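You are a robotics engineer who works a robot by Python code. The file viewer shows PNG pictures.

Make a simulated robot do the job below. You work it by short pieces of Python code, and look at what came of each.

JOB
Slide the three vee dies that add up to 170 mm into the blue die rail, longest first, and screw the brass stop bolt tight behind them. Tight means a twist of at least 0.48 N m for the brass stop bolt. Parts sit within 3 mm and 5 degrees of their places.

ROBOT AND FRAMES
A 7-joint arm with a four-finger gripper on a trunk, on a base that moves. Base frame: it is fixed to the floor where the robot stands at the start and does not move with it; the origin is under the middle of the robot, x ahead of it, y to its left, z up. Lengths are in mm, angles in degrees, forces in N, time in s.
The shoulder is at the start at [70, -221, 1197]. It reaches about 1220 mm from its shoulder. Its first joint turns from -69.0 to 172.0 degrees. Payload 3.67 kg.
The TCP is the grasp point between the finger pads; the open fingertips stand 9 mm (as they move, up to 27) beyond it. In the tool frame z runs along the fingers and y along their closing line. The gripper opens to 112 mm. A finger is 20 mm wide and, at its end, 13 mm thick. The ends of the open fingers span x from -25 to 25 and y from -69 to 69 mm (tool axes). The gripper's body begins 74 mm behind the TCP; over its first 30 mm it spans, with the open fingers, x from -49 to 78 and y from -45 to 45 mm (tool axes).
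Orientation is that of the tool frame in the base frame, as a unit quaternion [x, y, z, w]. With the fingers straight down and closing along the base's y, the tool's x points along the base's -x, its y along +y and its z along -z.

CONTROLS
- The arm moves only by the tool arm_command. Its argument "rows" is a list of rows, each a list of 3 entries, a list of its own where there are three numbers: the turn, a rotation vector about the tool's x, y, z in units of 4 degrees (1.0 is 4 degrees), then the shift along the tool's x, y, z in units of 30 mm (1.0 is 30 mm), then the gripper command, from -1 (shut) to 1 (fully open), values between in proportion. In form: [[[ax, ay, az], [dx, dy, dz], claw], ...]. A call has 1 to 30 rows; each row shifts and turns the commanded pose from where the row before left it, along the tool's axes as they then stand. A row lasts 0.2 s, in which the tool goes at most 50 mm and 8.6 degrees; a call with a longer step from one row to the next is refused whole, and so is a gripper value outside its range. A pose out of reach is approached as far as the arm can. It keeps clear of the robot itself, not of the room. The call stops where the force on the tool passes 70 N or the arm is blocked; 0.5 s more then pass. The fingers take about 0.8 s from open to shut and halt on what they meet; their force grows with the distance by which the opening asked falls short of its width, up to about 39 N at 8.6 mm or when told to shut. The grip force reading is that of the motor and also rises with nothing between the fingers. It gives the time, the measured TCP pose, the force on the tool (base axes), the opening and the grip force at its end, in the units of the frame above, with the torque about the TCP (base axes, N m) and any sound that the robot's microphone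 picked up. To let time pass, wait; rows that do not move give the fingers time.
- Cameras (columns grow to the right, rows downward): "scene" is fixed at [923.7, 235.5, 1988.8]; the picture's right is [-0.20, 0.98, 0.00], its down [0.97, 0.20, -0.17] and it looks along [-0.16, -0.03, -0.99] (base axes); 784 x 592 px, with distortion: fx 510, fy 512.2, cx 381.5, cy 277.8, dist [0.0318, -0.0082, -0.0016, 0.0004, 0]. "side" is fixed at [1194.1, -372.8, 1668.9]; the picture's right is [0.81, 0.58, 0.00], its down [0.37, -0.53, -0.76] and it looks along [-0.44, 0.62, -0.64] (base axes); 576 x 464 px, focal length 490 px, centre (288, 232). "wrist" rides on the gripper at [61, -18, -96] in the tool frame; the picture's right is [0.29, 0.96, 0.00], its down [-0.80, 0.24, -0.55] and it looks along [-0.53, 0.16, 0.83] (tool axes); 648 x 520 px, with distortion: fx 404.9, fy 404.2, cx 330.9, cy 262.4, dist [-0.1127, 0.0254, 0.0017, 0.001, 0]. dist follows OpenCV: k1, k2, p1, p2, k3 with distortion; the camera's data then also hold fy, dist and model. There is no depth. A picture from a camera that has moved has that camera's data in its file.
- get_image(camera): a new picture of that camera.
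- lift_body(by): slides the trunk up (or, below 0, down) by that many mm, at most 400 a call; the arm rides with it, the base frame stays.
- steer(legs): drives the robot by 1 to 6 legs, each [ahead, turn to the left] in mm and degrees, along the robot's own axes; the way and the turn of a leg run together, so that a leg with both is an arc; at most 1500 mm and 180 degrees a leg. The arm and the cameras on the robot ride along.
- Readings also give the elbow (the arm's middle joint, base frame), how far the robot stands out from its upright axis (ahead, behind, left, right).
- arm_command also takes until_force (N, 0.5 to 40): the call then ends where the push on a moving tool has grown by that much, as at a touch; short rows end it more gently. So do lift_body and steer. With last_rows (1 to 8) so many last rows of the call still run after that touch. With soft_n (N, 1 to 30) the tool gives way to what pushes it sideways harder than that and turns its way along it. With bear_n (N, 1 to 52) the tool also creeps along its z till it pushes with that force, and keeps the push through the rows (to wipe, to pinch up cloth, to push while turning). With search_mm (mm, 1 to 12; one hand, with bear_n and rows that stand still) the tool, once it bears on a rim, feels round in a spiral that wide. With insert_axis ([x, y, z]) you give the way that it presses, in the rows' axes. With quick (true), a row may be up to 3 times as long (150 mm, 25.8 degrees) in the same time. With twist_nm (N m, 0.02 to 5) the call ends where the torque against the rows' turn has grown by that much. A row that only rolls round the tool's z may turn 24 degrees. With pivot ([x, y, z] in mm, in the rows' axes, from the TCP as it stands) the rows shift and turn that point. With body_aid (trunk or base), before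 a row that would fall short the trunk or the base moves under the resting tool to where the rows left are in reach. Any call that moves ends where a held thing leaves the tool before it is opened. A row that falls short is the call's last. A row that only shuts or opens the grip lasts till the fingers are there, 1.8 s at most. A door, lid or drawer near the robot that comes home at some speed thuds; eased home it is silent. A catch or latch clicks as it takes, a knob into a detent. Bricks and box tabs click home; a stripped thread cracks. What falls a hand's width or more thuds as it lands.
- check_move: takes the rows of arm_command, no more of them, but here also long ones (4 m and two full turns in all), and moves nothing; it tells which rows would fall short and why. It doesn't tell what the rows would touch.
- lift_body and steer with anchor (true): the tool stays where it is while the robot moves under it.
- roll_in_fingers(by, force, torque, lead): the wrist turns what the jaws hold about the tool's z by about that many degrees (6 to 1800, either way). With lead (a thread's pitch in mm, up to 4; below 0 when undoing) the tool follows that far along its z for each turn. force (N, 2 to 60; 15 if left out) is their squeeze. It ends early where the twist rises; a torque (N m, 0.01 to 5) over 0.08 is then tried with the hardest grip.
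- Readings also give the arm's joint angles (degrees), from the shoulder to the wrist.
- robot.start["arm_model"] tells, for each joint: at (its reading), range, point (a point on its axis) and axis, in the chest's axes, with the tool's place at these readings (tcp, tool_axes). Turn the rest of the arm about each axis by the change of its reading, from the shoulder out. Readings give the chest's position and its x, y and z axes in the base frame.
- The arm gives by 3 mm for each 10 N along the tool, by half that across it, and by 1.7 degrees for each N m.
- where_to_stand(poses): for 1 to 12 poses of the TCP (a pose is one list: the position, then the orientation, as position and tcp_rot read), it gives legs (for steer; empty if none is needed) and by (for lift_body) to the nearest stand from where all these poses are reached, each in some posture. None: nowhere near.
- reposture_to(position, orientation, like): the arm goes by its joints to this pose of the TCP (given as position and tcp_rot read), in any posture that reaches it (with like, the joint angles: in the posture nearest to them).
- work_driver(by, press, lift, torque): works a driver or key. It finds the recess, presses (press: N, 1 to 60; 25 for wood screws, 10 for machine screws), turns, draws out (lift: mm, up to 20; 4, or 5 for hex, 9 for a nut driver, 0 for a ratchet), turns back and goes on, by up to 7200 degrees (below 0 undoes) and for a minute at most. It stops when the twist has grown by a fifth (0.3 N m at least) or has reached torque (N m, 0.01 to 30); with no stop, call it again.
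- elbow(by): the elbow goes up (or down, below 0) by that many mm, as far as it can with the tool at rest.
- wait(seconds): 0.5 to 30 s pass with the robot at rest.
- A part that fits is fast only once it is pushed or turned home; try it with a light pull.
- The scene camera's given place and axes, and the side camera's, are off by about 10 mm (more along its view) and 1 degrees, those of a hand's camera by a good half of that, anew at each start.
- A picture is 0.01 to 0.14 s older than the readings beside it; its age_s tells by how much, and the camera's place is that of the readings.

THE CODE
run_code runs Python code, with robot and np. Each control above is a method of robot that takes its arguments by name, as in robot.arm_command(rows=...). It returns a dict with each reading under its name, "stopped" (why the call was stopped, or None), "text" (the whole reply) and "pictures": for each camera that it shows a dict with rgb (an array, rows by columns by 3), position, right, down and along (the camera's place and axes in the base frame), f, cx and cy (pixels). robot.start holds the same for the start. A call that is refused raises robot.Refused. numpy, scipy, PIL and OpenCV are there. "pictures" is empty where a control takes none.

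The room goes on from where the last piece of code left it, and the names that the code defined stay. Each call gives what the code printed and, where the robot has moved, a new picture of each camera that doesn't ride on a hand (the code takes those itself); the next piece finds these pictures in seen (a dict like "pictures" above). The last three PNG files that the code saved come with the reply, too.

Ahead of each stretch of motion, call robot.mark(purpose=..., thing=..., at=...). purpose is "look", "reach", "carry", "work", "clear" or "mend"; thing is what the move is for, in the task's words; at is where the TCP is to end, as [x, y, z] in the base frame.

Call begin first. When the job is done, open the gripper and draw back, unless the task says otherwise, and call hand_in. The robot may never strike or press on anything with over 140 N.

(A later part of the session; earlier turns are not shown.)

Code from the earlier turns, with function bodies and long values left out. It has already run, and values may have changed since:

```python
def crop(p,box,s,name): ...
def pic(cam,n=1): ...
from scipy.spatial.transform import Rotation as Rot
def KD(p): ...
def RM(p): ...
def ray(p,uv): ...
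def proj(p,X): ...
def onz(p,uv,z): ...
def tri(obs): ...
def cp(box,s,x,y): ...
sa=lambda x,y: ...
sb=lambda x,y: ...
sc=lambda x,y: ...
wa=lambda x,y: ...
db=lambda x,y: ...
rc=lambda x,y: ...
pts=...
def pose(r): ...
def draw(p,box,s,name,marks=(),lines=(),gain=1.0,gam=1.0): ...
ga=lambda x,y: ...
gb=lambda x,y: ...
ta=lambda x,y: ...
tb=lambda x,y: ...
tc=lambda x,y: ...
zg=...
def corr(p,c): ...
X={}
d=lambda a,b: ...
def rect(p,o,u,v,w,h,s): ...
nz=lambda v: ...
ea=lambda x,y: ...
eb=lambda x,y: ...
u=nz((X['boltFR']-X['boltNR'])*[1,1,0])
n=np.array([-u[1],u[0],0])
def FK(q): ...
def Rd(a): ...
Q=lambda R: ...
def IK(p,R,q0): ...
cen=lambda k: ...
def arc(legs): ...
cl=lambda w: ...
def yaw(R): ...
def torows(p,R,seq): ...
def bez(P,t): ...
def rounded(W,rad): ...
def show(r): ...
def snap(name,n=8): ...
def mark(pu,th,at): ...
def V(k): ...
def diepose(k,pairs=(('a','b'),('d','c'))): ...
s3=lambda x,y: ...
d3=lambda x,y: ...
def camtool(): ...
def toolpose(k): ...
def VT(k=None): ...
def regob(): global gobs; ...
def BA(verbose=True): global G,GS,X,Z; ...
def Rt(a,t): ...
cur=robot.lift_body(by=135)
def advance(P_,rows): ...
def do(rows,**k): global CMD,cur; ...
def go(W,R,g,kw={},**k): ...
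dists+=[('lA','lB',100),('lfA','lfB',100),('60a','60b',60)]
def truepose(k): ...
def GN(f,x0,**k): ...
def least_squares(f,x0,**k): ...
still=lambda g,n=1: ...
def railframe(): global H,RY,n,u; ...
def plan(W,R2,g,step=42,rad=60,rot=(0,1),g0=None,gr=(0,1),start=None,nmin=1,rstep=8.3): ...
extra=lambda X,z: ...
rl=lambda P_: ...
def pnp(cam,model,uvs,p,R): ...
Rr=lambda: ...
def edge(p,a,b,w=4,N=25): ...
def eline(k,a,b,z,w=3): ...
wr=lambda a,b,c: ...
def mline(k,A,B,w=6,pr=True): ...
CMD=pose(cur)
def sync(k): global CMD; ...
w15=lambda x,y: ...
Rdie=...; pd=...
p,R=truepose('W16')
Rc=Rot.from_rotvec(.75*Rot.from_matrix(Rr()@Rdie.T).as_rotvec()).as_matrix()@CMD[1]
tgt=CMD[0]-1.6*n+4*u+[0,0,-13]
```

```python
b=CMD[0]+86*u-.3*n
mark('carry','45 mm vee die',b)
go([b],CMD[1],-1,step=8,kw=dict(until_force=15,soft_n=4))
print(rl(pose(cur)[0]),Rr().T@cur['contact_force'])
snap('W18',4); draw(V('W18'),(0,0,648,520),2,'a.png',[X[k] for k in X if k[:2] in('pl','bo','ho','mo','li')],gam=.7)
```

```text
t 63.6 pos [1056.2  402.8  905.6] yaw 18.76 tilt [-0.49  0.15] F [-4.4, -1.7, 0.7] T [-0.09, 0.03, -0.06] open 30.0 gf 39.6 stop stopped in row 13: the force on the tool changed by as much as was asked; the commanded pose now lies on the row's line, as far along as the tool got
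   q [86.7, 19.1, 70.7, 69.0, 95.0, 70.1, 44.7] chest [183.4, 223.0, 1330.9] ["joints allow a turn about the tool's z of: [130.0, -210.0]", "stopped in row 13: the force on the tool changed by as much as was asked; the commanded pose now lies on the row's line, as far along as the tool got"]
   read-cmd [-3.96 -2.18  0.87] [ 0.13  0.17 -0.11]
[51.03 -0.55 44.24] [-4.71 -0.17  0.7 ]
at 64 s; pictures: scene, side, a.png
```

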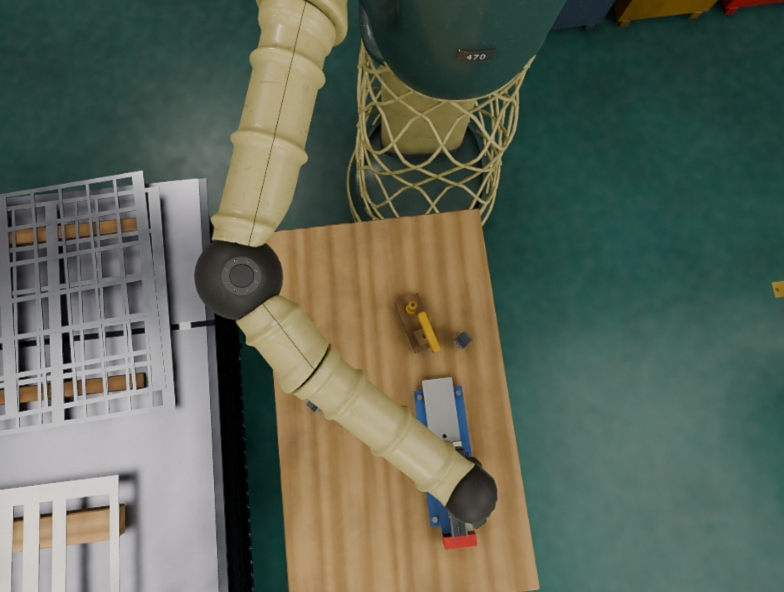

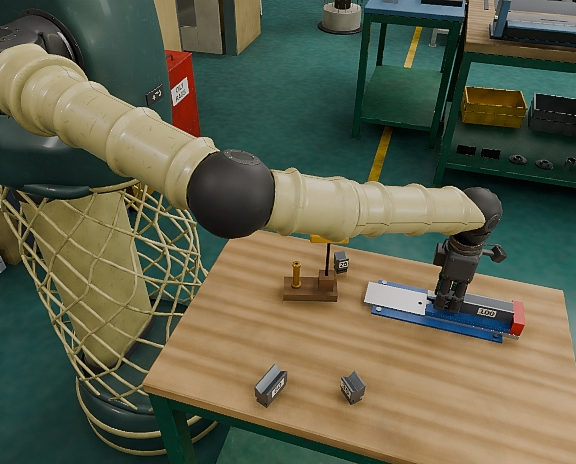

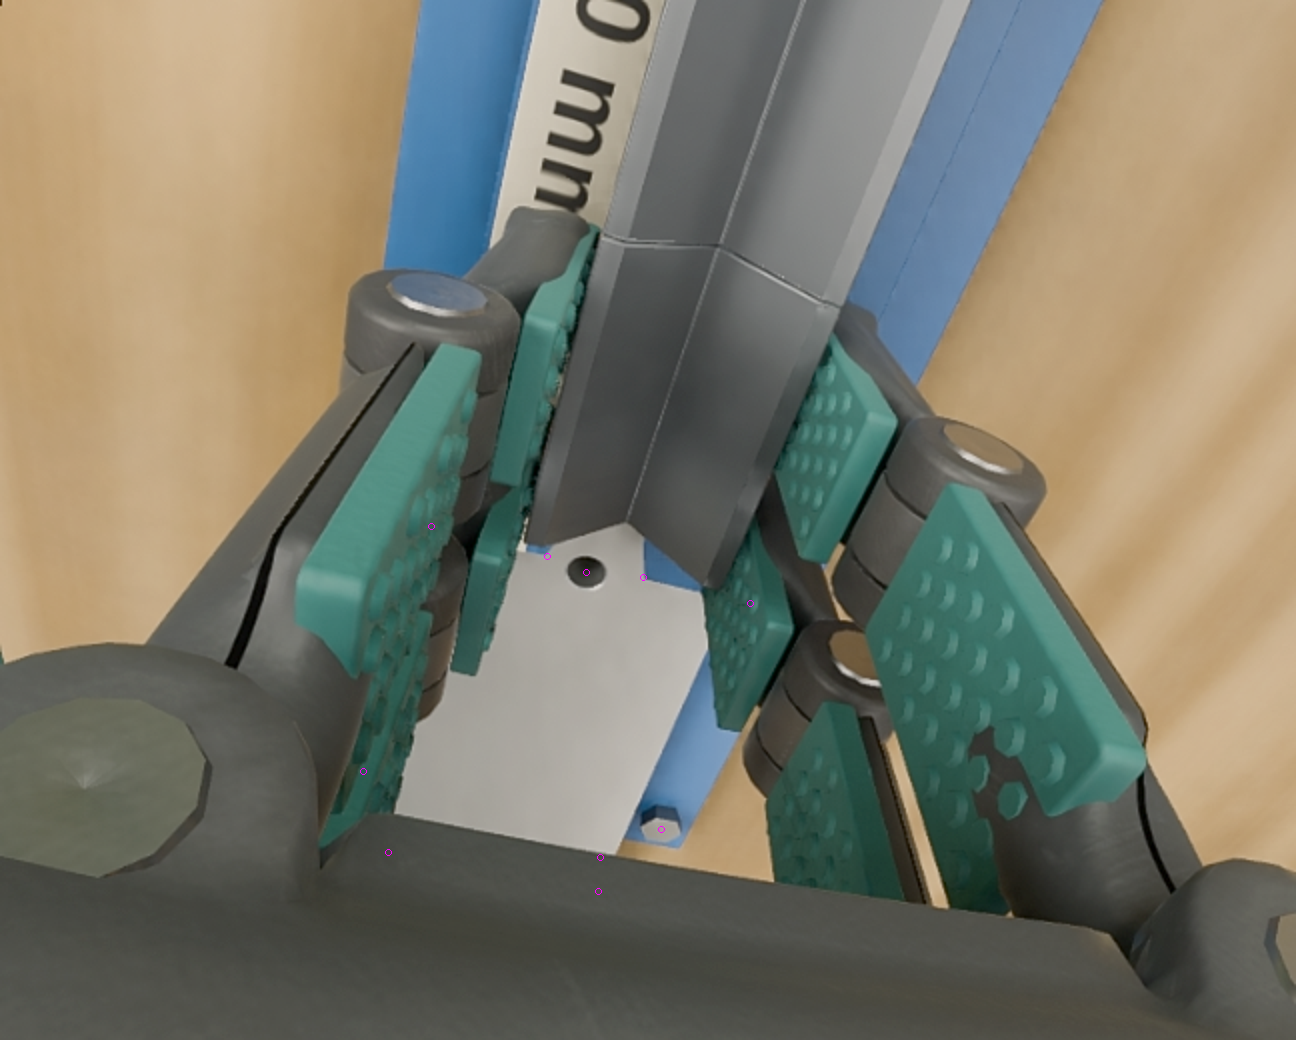

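```python
for k,uv in {'hole':(587,572),'boltNR':(661,829)}.items(): pts[k]['W18']=wa(*uv)
def box(p,R,xs,ys,zs):
    c=lambda i,j,k:p+R@np.array([xs[i],ys[j],zs[k]]); L=[]
    for k in(0,1): L.append([c(0,0,k),c(1,0,k),c(1,1,k),c(0,1,k),c(0,0,k)])
    for i in(0,1):
        for j in(0,1): L.append([c(i,j,0),c(i,j,1)])
    return L
p,R=truepose('W3')
draw(V('D3'),(140,230,240,380),7,'a.png',lines=box(p,R,(-28,28),(-45,45),(-74,-132)),gam=.6)
kA,kB=X['keyA'],X['keyB']; kc=(kA+kB)/2; ka=np.degrees(np.arctan2(*(kB-kA)[[1,0]])); print(kA,kB,kc,ka,X['keyhole'],diepose('25'),X['stopbolt'])
kc2=np.r_[X['keyhole'][:2],1016]
L=box(kc2,Rd(ka),(-40,40),(-9,9),(-9,9))+[[kc2,X['keyhole']]]
draw(V('D'),(275,220,365,310),9,'b.png',lines=L); draw(V('S'),(390,285,480,365),9,'c.png',lines=L)
```

```text
[ 784.4   279.03 1022.63] [ 850.73  322.67 1024.38] [ 817.57  300.85 1023.5 ] 33.344493741430306 [816.24 301.   904.35] (array([805.53, 384.69, 894.73]), np.float64(53.596684603720846)) [762.18 263.28 938.23]
at 64 s; pictures: a.png, b.png, c.png
```

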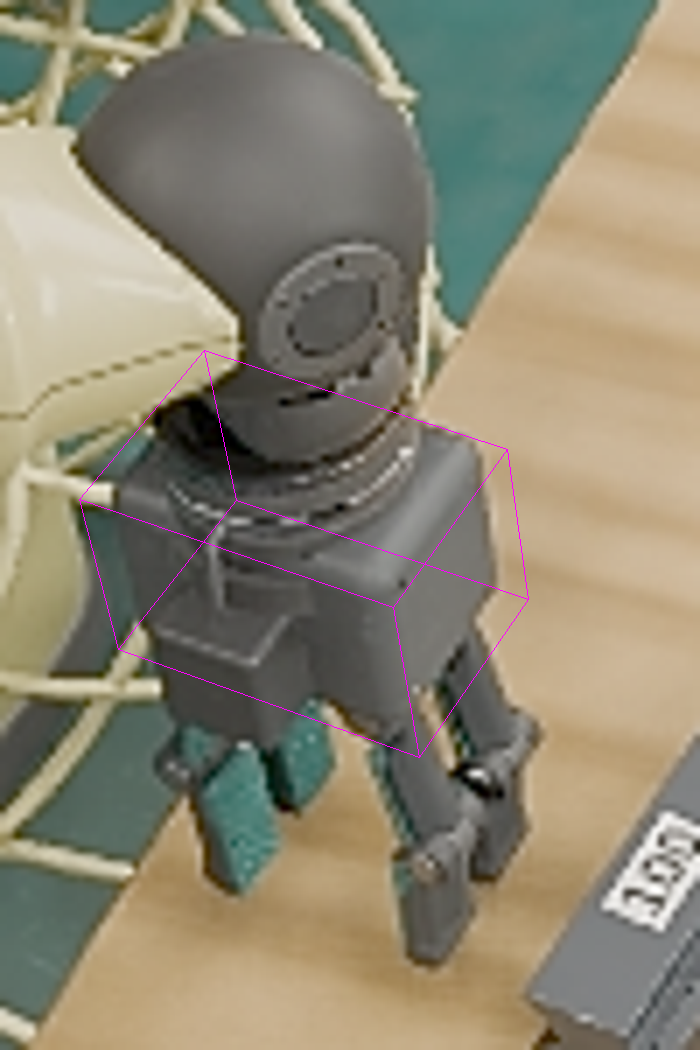

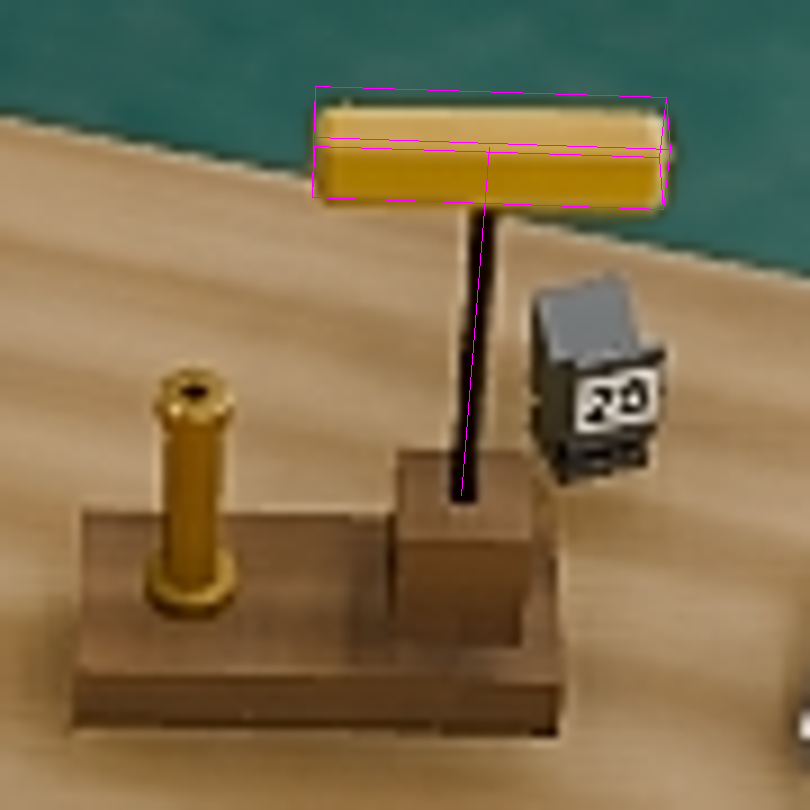

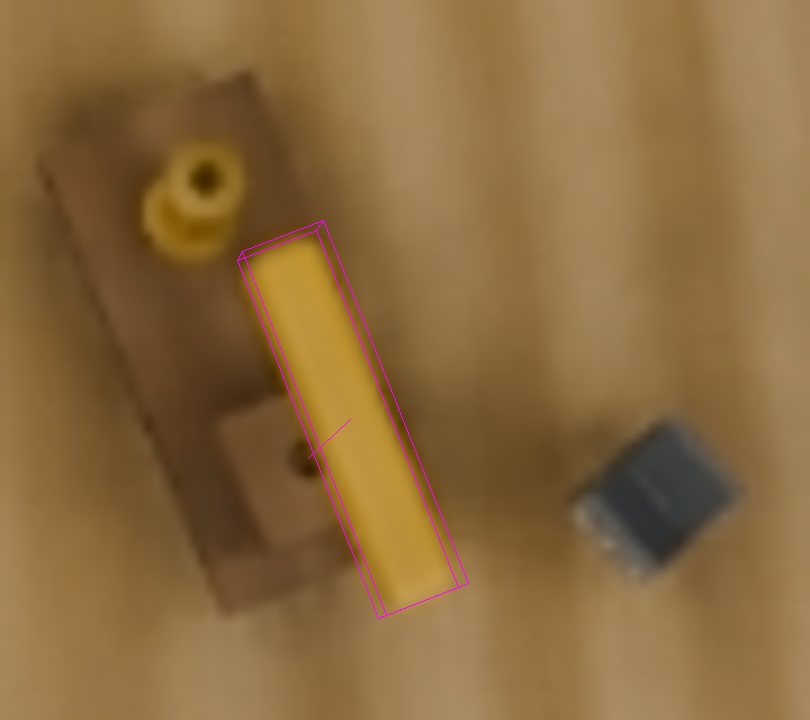

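```python
mark('clear','45 mm vee die',CMD[0])
do(still(cl(48)))
BA(False); sync('W18')
c25,a25=diepose('25'); 
tgt=c25-14*Rd(a25)[:,0]+[0,0,48]
mark('reach','25 mm vee die',tgt)
go([CMD[0]+[0,0,62],[850,422,965],tgt+[3,3,12],tgt],Rd(a25),cl(48),rad=[30,60,20],rot=(.15,.85))
snap('W19'); draw(V('W19'),(0,0,648,520),2,'a.png',[X[k] for k in X if k[:2] in('25','bl','ke','st','ta')],gam=.7)
```

```text
t 65.0 pos [1056.4  402.9  905.9] yaw 18.76 tilt [-0.51  0.26] F [-0.4, 0.1, -1.3] T [-0.04, -0.01, 0.01] open 47.4 gf 0.1 stop None
   q [86.7, 19.2, 70.7, 69.1, 95.0, 70.0, 44.6] chest [185.2, 222.9, 1332.0] ['mean force: [-1.22, 0.0, -0.69]', "joints allow a turn about the tool's z of: [130.0, -210.0]"]
   read-cmd [0.2 0.1 0.3] [ 0.24  0.19 -0.11]
sync [1056.25  402.94  906.19] [-0.29  0.08  0.59] 18.779422356548007
t 67.4 pos [799.1 371.9 942.3] yaw 53.33 tilt [-0.1  0.2] F [-0.1, 0.4, -0.8] T [0.02, -0.01, -0.02] open 47.4 gf 0.1 stop None
   q [93.0, 29.0, 67.0, 111.3, 84.6, 68.9, 43.4] chest [184.3, 223.7, 1329.1] ["joints allow a turn about the tool's z of: [130.0, -210.0]"]
   read-cmd [ 1.87 -1.54 -0.4 ] [ 0.2   0.1  -0.26]
at 67 s; pictures: scene, side, a.png
```

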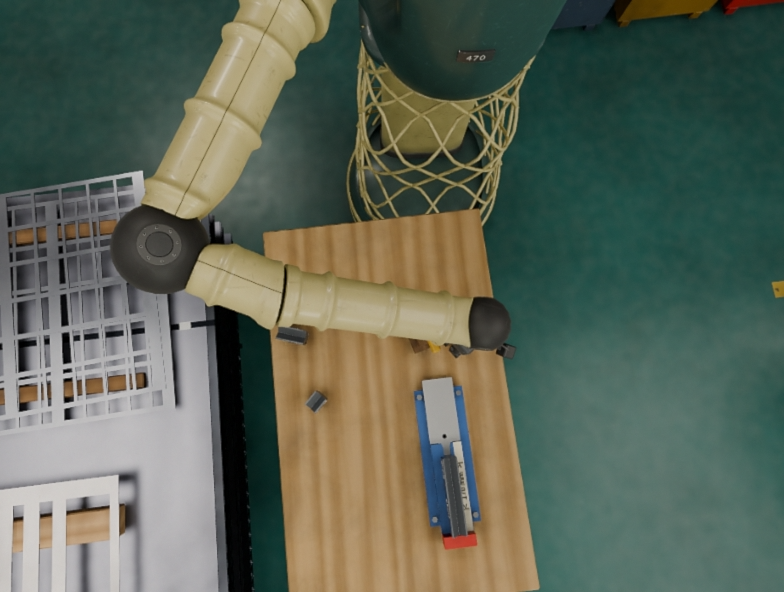

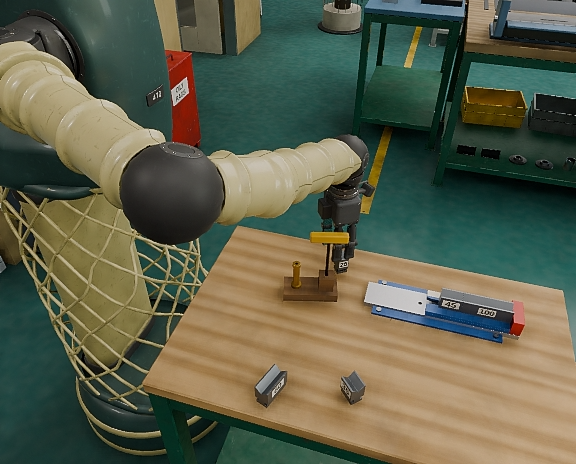

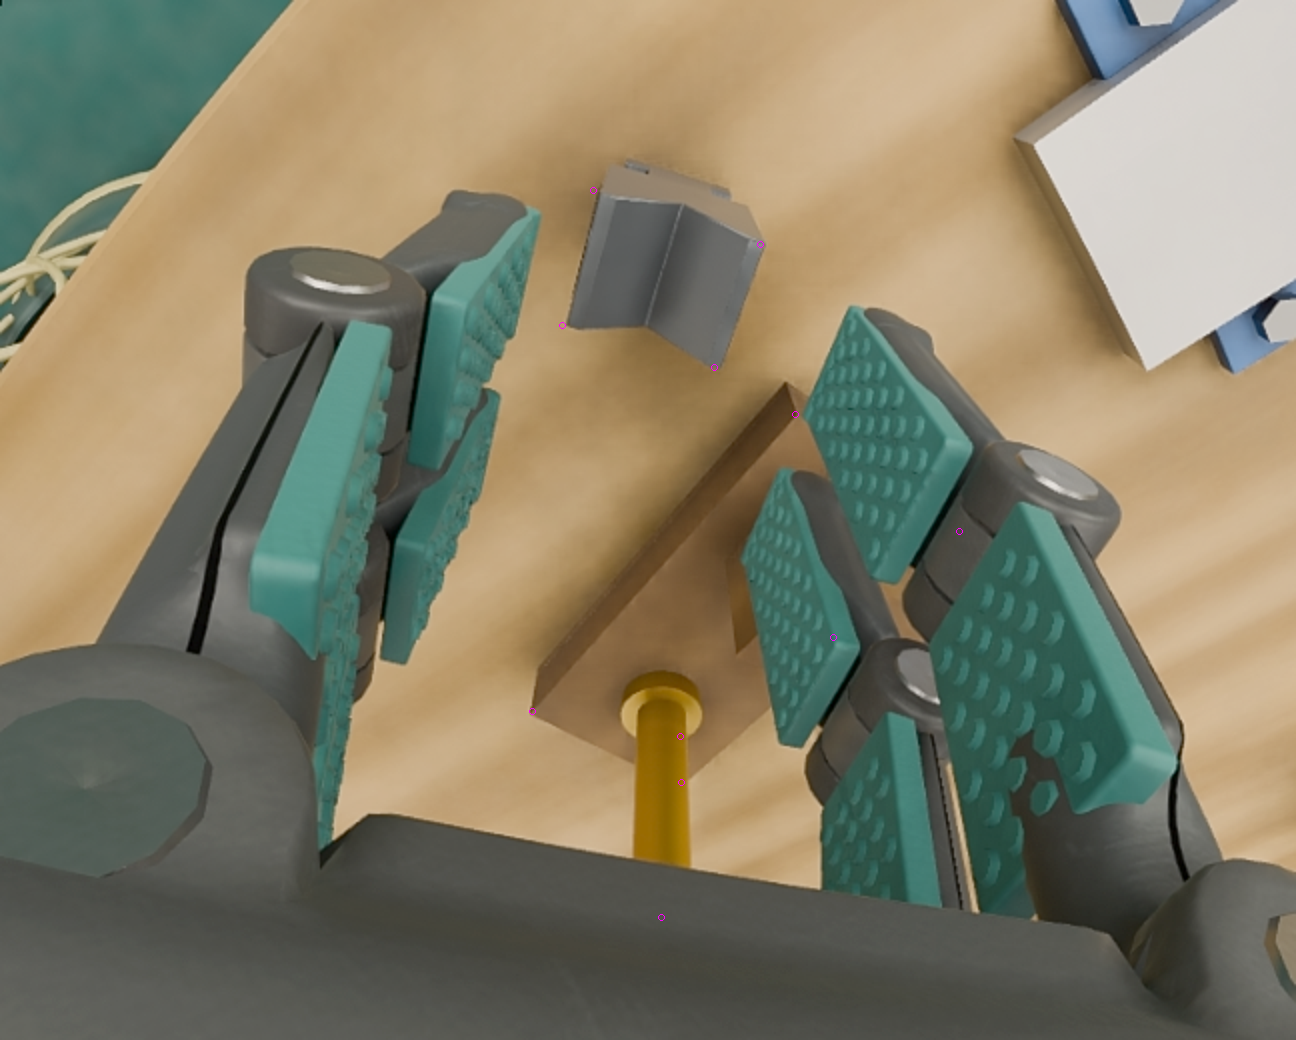

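```python
for k,uv in {'25a':(567,326),'25b':(602,193),'25c':(765,242),'25d':(720,371),'blockNL':(531,710),'blockFL':(798,413),'plate NL':(1033,143),'plate NR':(1148,370)}.items(): pts[k]['W19']=wa(*uv)
dists+=[('25a','25b',25),('25c','25d',25),('25a','25d',30),('25b','25c',30)]
BA(); sync('W19'); c25,a25=diepose('25'); v=X['25b']+X['25a']-X['25c']-X['25d']; a25b=np.degrees(np.arctan2(v[1],v[0]))-90; print(c25,a25,a25b); a25=(a25+a25b)/2
tgt=c25-15*Rd(a25)[:,0]; tgt[2]=Z['top']+48.5
e=nz(X['blockFL']-X['blockNL']); print('tip corner to block edge',np.cross(e,tgt+Rd(a25)@[-25,37,0]-X['blockNL'])[2])
mark('reach','25 mm vee die',tgt)
go([tgt+[0,0,28],tgt],Rd(a25),cl(48),step=15,rad=10,rot=(0,.6),kw=dict(until_force=6))
snap('W20',4); draw(V('W20'),(0,0,648,520),2,'a.png',[X[k] for k in X if k[:2] in('25','bl','ke','st','ta')],gam=.7)
```

```text
rms 0.6131963399730601 [(('45c', 'D'), 2.8), (('grip', 'W2', 1, -1), 2.7), (('35c', 'S'), 2.6), (('45d', 'D'), 2.5), (('60b', 'S'), -2.4), (('extra', 3), -2.4)]
{'scene': array([ -0.47, -10.69,  14.48,   0.9 ,  -0.17,  -0.64]), 'side': array([-1.54, -1.45,  2.63,  0.13,  0.07, -0.44]), 'wrist': array([0.19, 5.63, 5.46, 0.45, 0.36, 0.15])} [25.03  5.12] {'o112': array([56.35,  8.87]), 'o67': array([34.07, 23.69]), 'o50': array([25.32, 25.8 ])} {'table': 846.8, 'plate': 861.3, 'bolts': 859.7, 'red': 896.5, 'block': 868.7, 'die': 894.8, 'ly': 878.9, 'top': 849.5, 'lf': 875.6, 'lip': 874.8}
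sd wrist [0.27 0.39 0.51 0.1  0.1  0.06] z [0.93 0.58 0.62 0.85 0.68 0.57 0.6  0.59 0.65 0.59] hole [0.38 0.4  0.58]
sync [799.43 372.37 943.13] [0.66 0.94 1.67] 53.36523056897345
[805.79 384.5  894.76] 53.500935726781 53.39860827399474
tip corner to block edge -0.636434898759326
t 69.7 pos [795.8 373.6 897.6] yaw 53.75 tilt [ 0.05 -0.1 ] F [0.1, -0.1, -0.7] T [0.01, -0.02, -0.01] open 47.4 gf 0.0 stop None
   q [90.3, 27.7, 64.8, 109.7, 81.3, 66.5, 44.1] chest [184.3, 223.8, 1329.0] ["joints allow a turn about the tool's z of: [130.0, -210.0]"]
   read-cmd [-1.06  1.15 -0.39] [-0.1  -0.05  0.3 ]
at 70 s; pictures: scene, side, a.png
```

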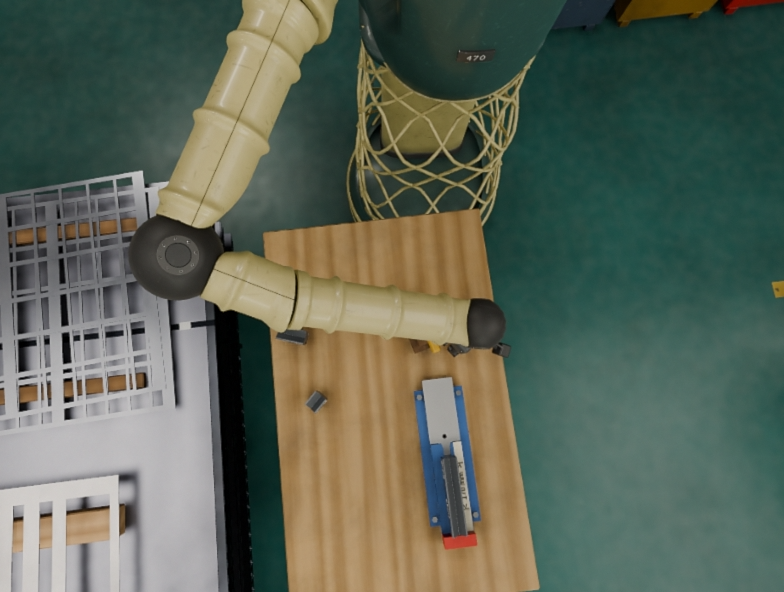

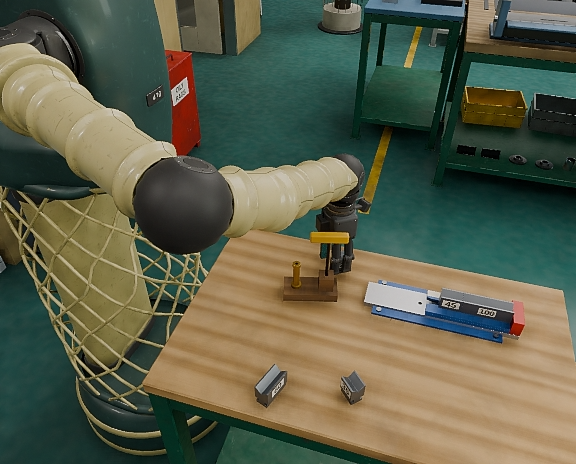

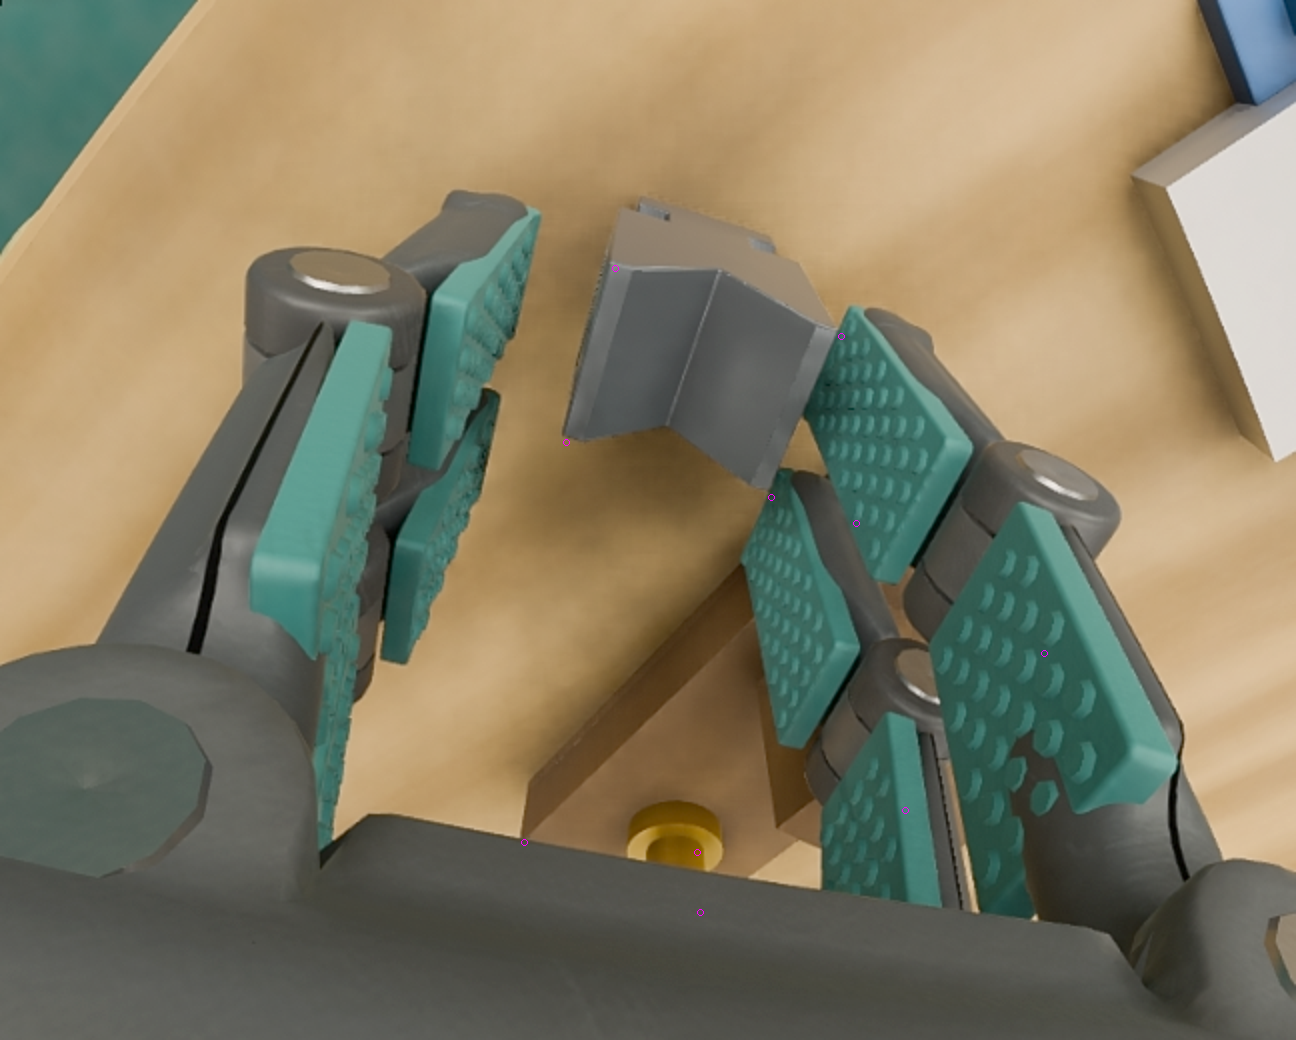

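```python
for k,uv in {'25a':(563,436),'25b':(610,262),'25c':(838,330),'25d':(769,490),'plate NL':(1166,188)}.items(): pts[k]['W20']=wa(*uv)
do(still(-1))
BA(False); sync('W20')
snap('W21',4); draw(V('W21'),(0,0,648,520),2,'a.png',[X[k] for k in X if k[:2] in('25','bl','ke','st','ta')],gam=.7)
```

```text
t 70.9 pos [795.1 373.  896.7] yaw 53.75 tilt [0. 0.] F [-0.6, -1.4, 1.0] T [0.05, 0.06, 0.01] open 30.0 gf 38.6 stop None
   q [90.3, 27.8, 64.8, 109.7, 81.3, 66.4, 44.1] chest [184.2, 223.8, 1329.0] ['mean force: [-0.17, -0.14, 0.68]', "joints allow a turn about the tool's z of: [130.0, -210.0]"]
   read-cmd [-1.76  0.55 -1.29] [-0.  -0.   0.3]
sync [795.54 373.63 897.65] [0.89 1.25 1.89] 53.731355383321066
at 71 s; pictures: scene, side, a.png
```

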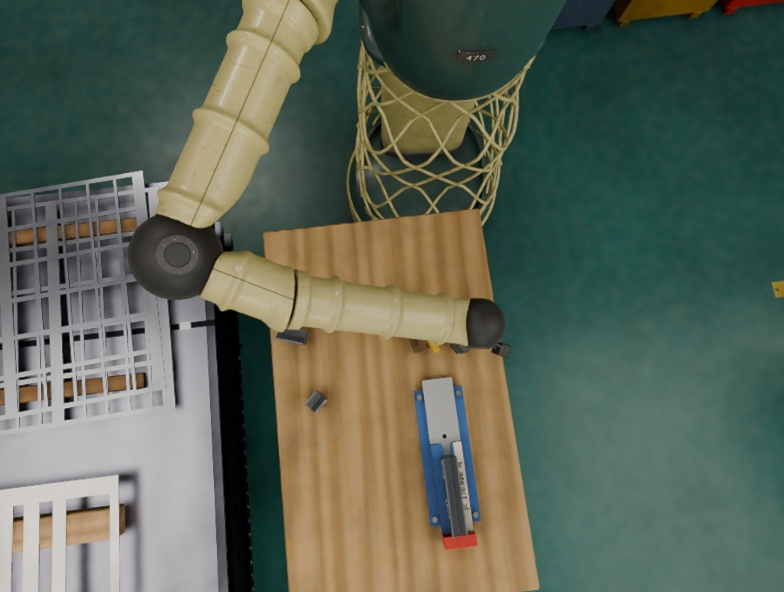

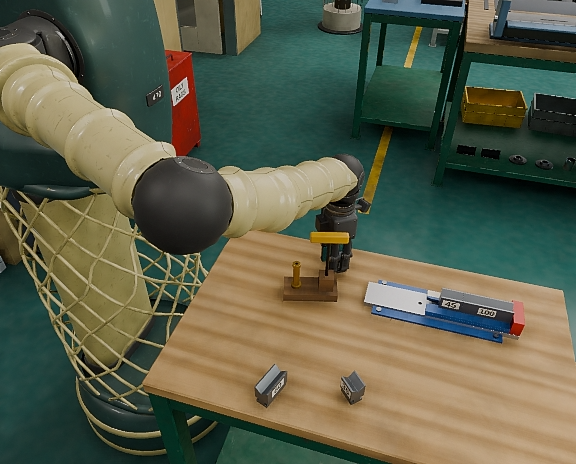

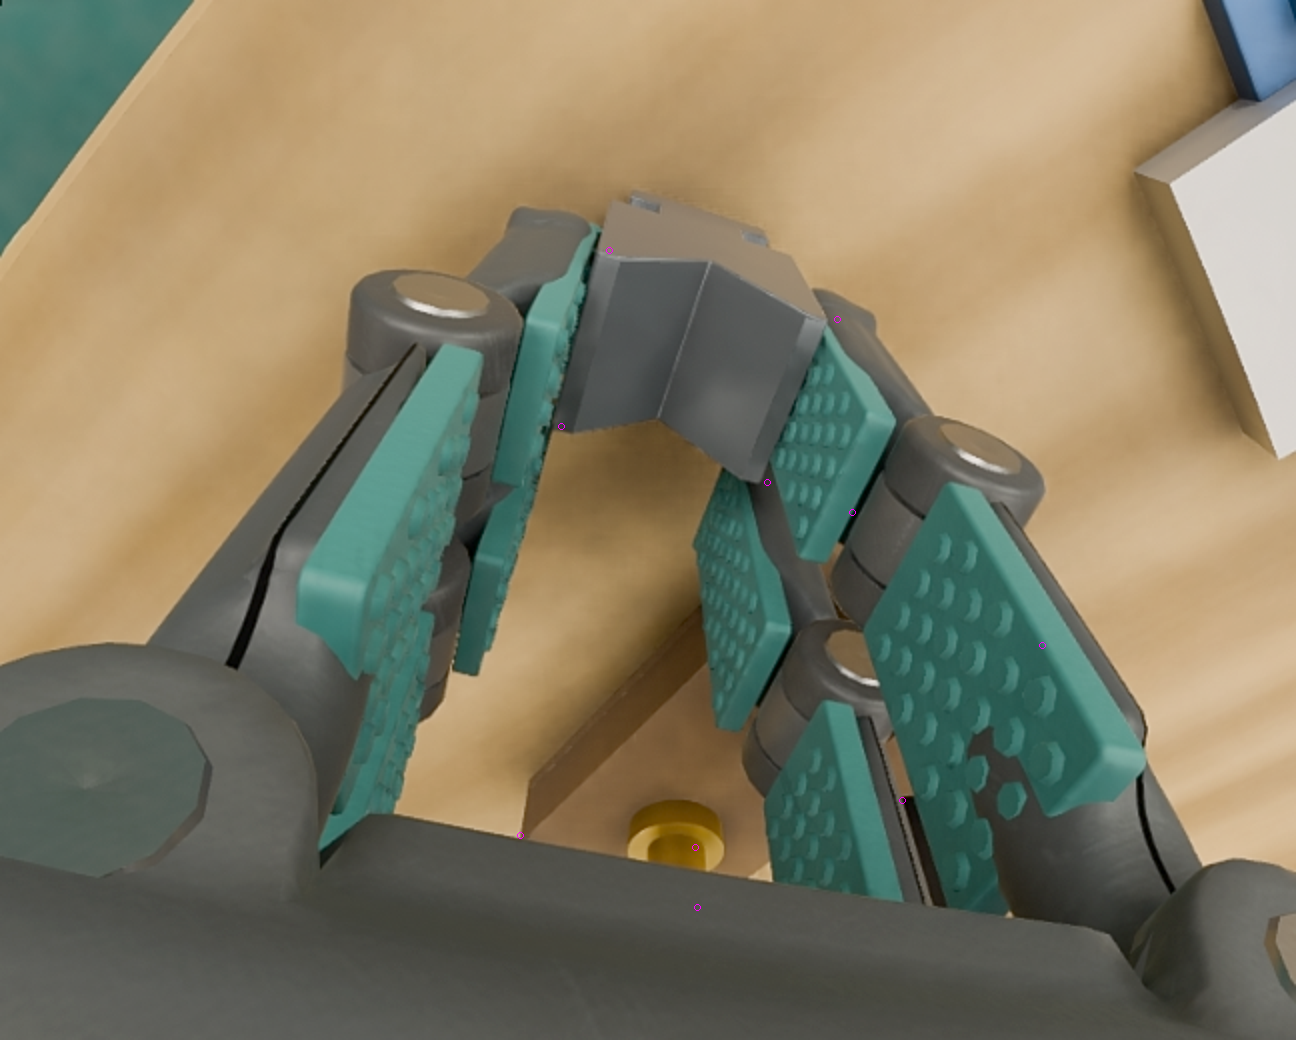

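```python
railframe()
tgt=wr(-33,0,48.5+10)
mark('carry','25 mm vee die',tgt)
go([CMD[0]+[2,3,30],[850,415,938],tgt+[-8,3,18],tgt],Rd(RY),-1,rad=[18,60,20],rot=(.2,.9),step=35)
snap('W22'); draw(V('W22'),(0,0,648,520),2,'a.png',[X[k] for k in X if k[:2] in('pl','bo','ho','mo','li')],gam=.7)
```

```text
[1007.86  386.68  861.26] 19.001644680884304
t 73.3 pos [977.5 376.9 918.1] yaw 19.11 tilt [0. 0.] F [-0.3, -0.1, -2.0] T [-0.07, 0.05, 0.02] open 30.0 gf 38.8 stop None
   q [90.2, 25.7, 68.6, 86.5, 91.4, 68.8, 55.6] chest [185.1, 223.5, 1323.5] ["joints allow a turn about the tool's z of: [110.0, -220.0]"]
   read-cmd [ 0.84  0.97 -1.66] [-0.   -0.    0.11]
at 73 s; pictures: scene, side, a.png
```

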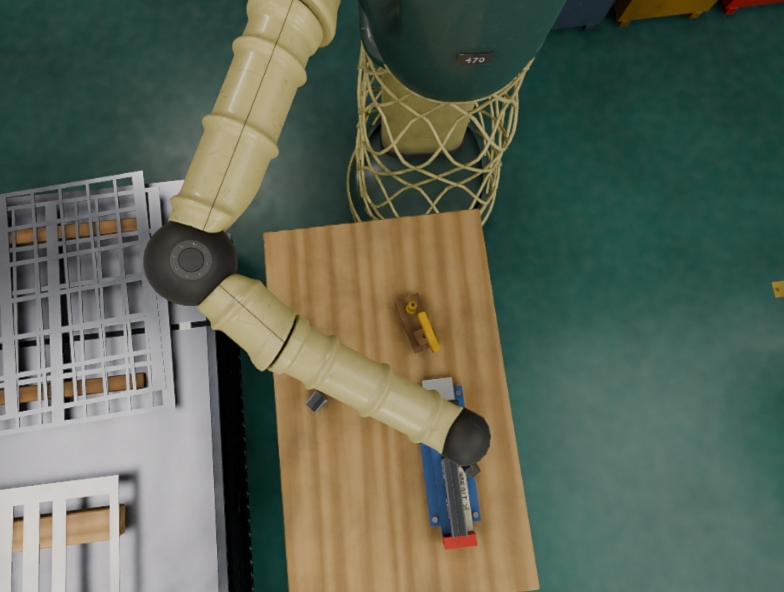

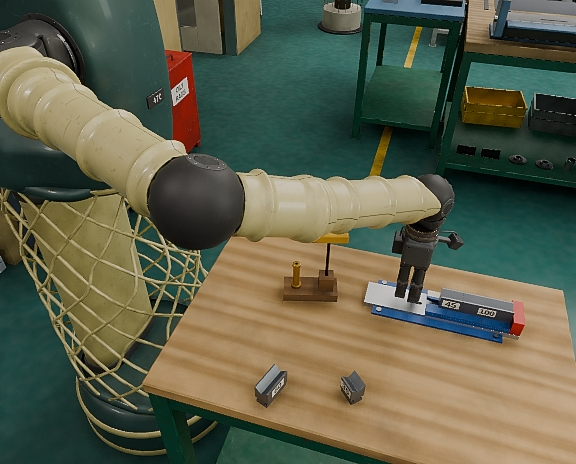

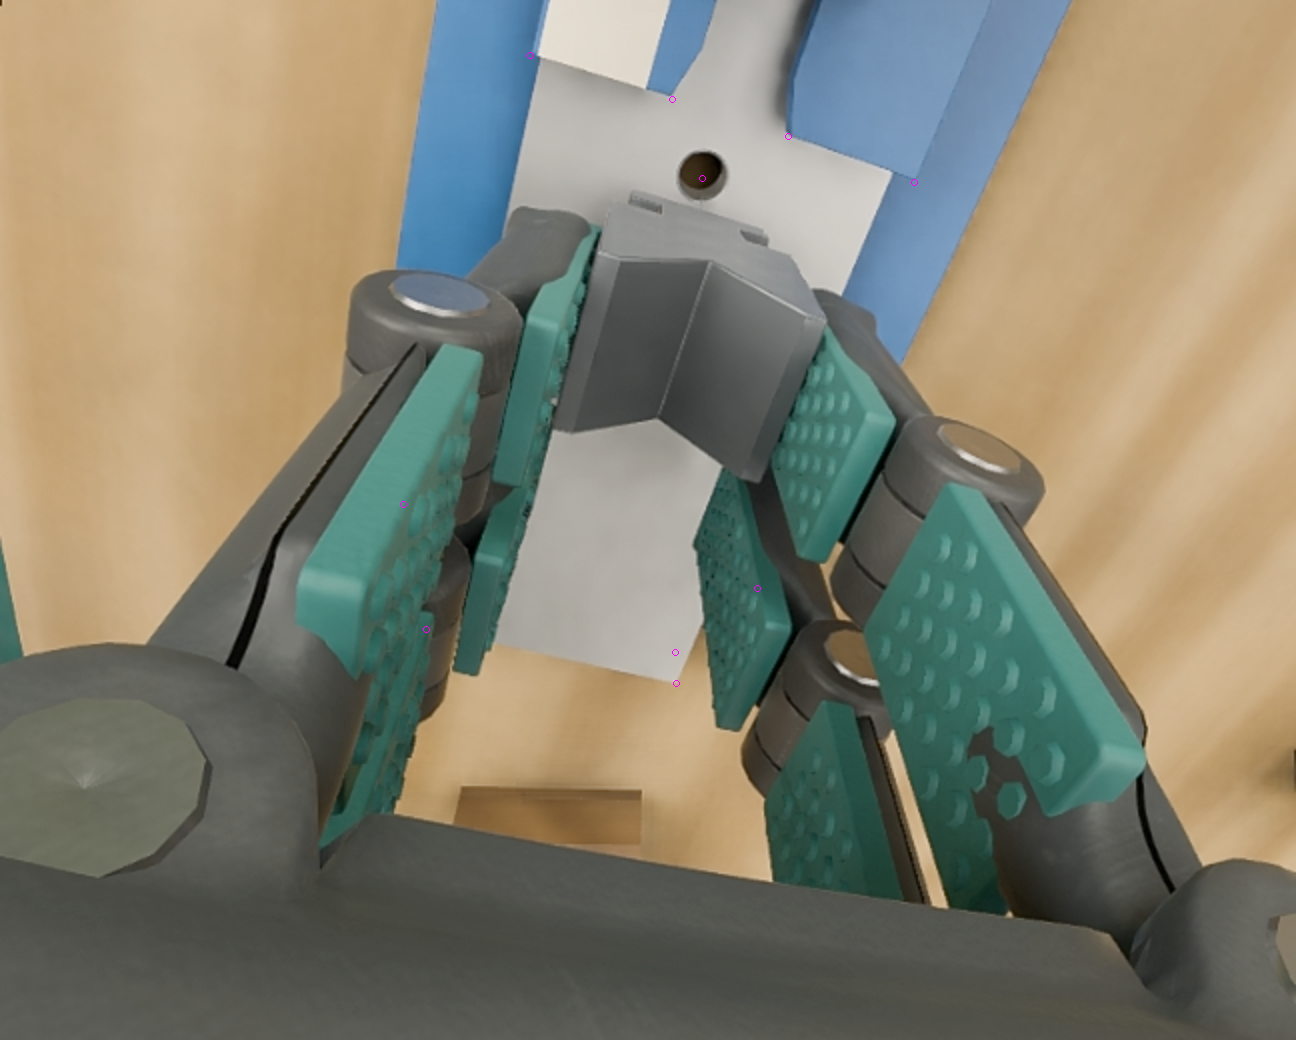

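```python
for k,uv in {'hole':(702,175),'mouthR':(916,179),'plate NR':(676,683),'lipR':(789,135),'lipL':(671,96)}.items(): pts[k]['W22']=wa(*uv)
BA(False); railframe()
pd,Rdie=pnp(V('W22'),[(12.5,15,46),(12.5,-15,46),(-12.5,15,46),(-12.5,-15,46),(12.5,11.5,0),(12.5,-11.5,0)],[wa(597,252),wa(826,321),wa(552,429),wa(759,483),wa(630,190),wa(766,230)],wr(-17,0,9),Rr())
print(rl(pd),np.degrees(Rot.from_matrix(Rr().T@Rdie).as_rotvec()))
sync('W22'); p,R=truepose('W22'); print(rl(p),R.T@(pd-p))
e=rl(pd)
if abs(e[1])<3 and 5<e[2]<14:
    tgt=CMD[0]-(e[1]+.1)*n+4*u+[0,0,-e[2]-2.8]
    mark('carry','25 mm vee die',tgt)
    go([tgt+[0,0,5],tgt],CMD[1],-1,step=3,rad=3,kw=dict(until_force=4))
    print(rl(pose(cur)[0]),Rr().T@cur['contact_force'])
    snap('W23',4); draw(V('W23'),(230,0,500,200),4,'a.png',[X[k] for k in X if k[:2] in('pl','bo','ho','mo','li')],gam=.7)
```

```text
[1007.89  386.79  861.23] 19.003717751121705
pnp res [-0.23  0.04  0.4  -0.34 -0.35  0.32  0.05  0.29  2.4   0.13 -2.27 -0.48]
[-17.24  -0.73   5.96] [-0.4   0.03  0.25]
sync [977.63 376.4  917.56] [ 0.26 -0.99 -1.09] 19.042411405552226
[-32.04  -0.47  55.79] [14.84  0.1  49.81]
t 75.0 pos [980.3 378.7 908.9] yaw 19.11 tilt [0.11 0.02] F [0.2, -0.4, -1.1] T [0.0, -0.01, -0.01] open 30.0 gf 39.0 stop None
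   q [89.6, 25.2, 68.5, 85.6, 91.2, 68.4, 55.3] chest [185.0, 223.5, 1323.5] ["joints allow a turn about the tool's z of: [120.0, -220.0]"]
   read-cmd [-0.91  0.4   0.11] [ 0.1  -0.11  0.07]
[-28.72   1.34  47.67] [ 0.06 -0.44 -1.1 ]
at 75 s; pictures: scene, side, a.png
```

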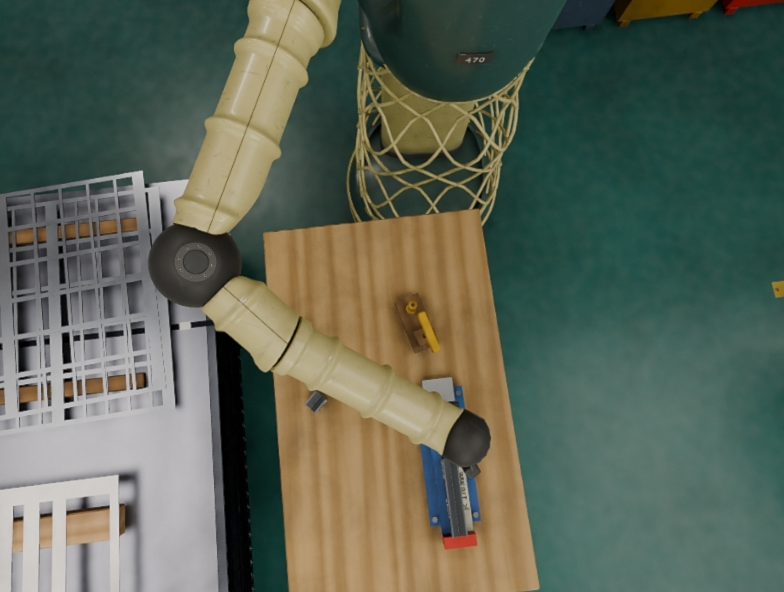

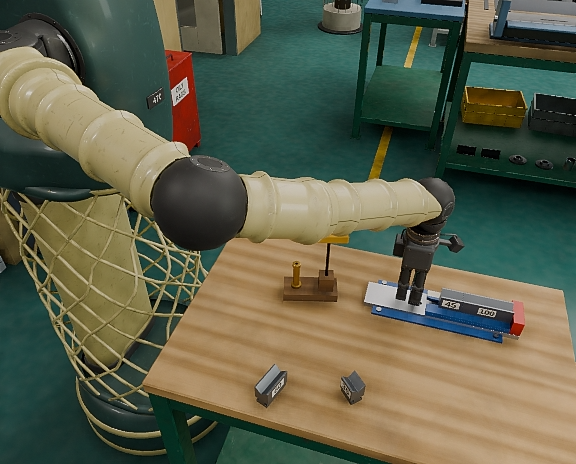

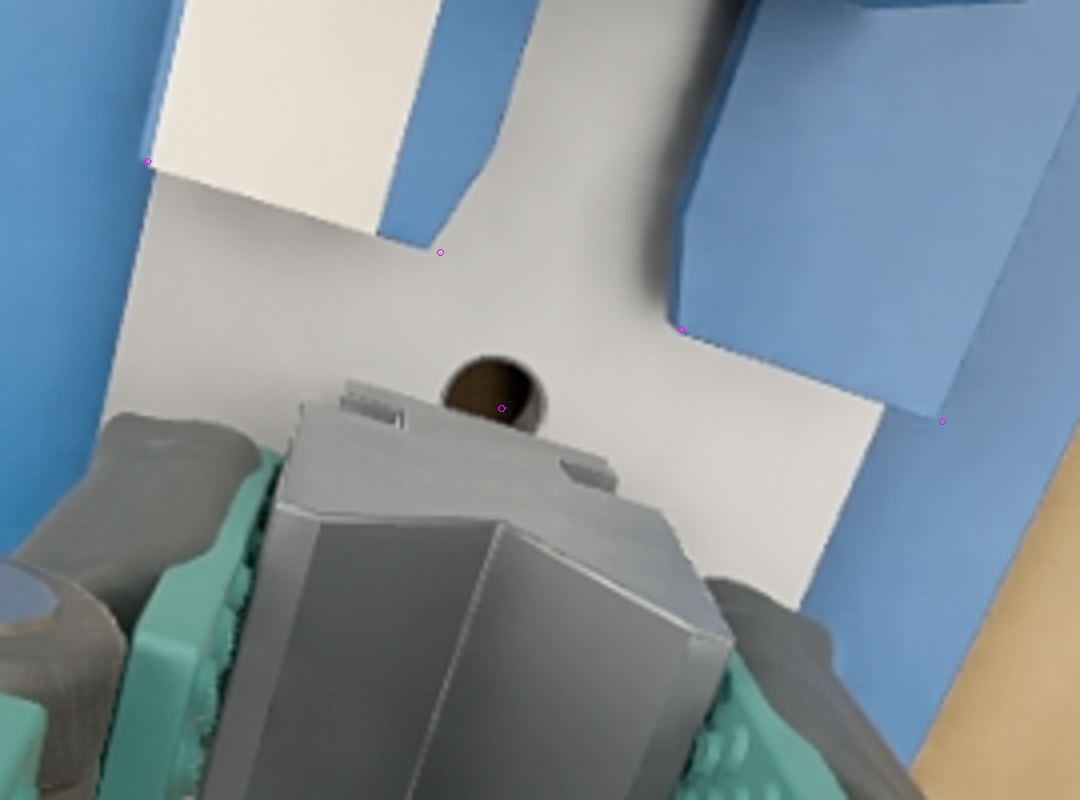

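```python
b=CMD[0]+43*u-1.1*n+[0,0,-.2]
mark('carry','25 mm vee die',b)
go([CMD[0]+14*u-.8*n,b],CMD[1],-1,step=5,rad=5,kw=dict(until_force=15,soft_n=4))
print(rl(pose(cur)[0]),Rr().T@cur['contact_force'])
snap('W24',6); draw(V('W24'),(0,0,648,520),2,'a.png',[X[k] for k in X if k[:2] in('pl','bo','ho','mo','li')],gam=.7)
```

```text
t 77.8 pos [1017.2  390.1  910.9] yaw 19.11 tilt [-0.09 -0.13] F [-4.2, -0.5, 0.2] T [0.03, 0.01, -0.05] open 30.0 gf 38.9 stop stopped in row 11: the force on the tool changed by as much as was asked; the commanded pose now lies on the row's line, as far along as the tool got
   q [88.9, 22.6, 69.2, 78.3, 93.5, 69.2, 50.3] chest [184.5, 224.1, 1324.6] ["joints allow a turn about the tool's z of: [120.0, -220.0]", "stopped in row 11: the force on the tool changed by as much as was asked; the commanded pose now lies on the row's line, as far along as the tool got"]
   read-cmd [-5.02 -1.16  2.31] [-0.05  0.1   0.07]
[ 9.88  0.1  49.67] [-4.13  0.89  0.2 ]
at 78 s; pictures: scene, side, a.png
```

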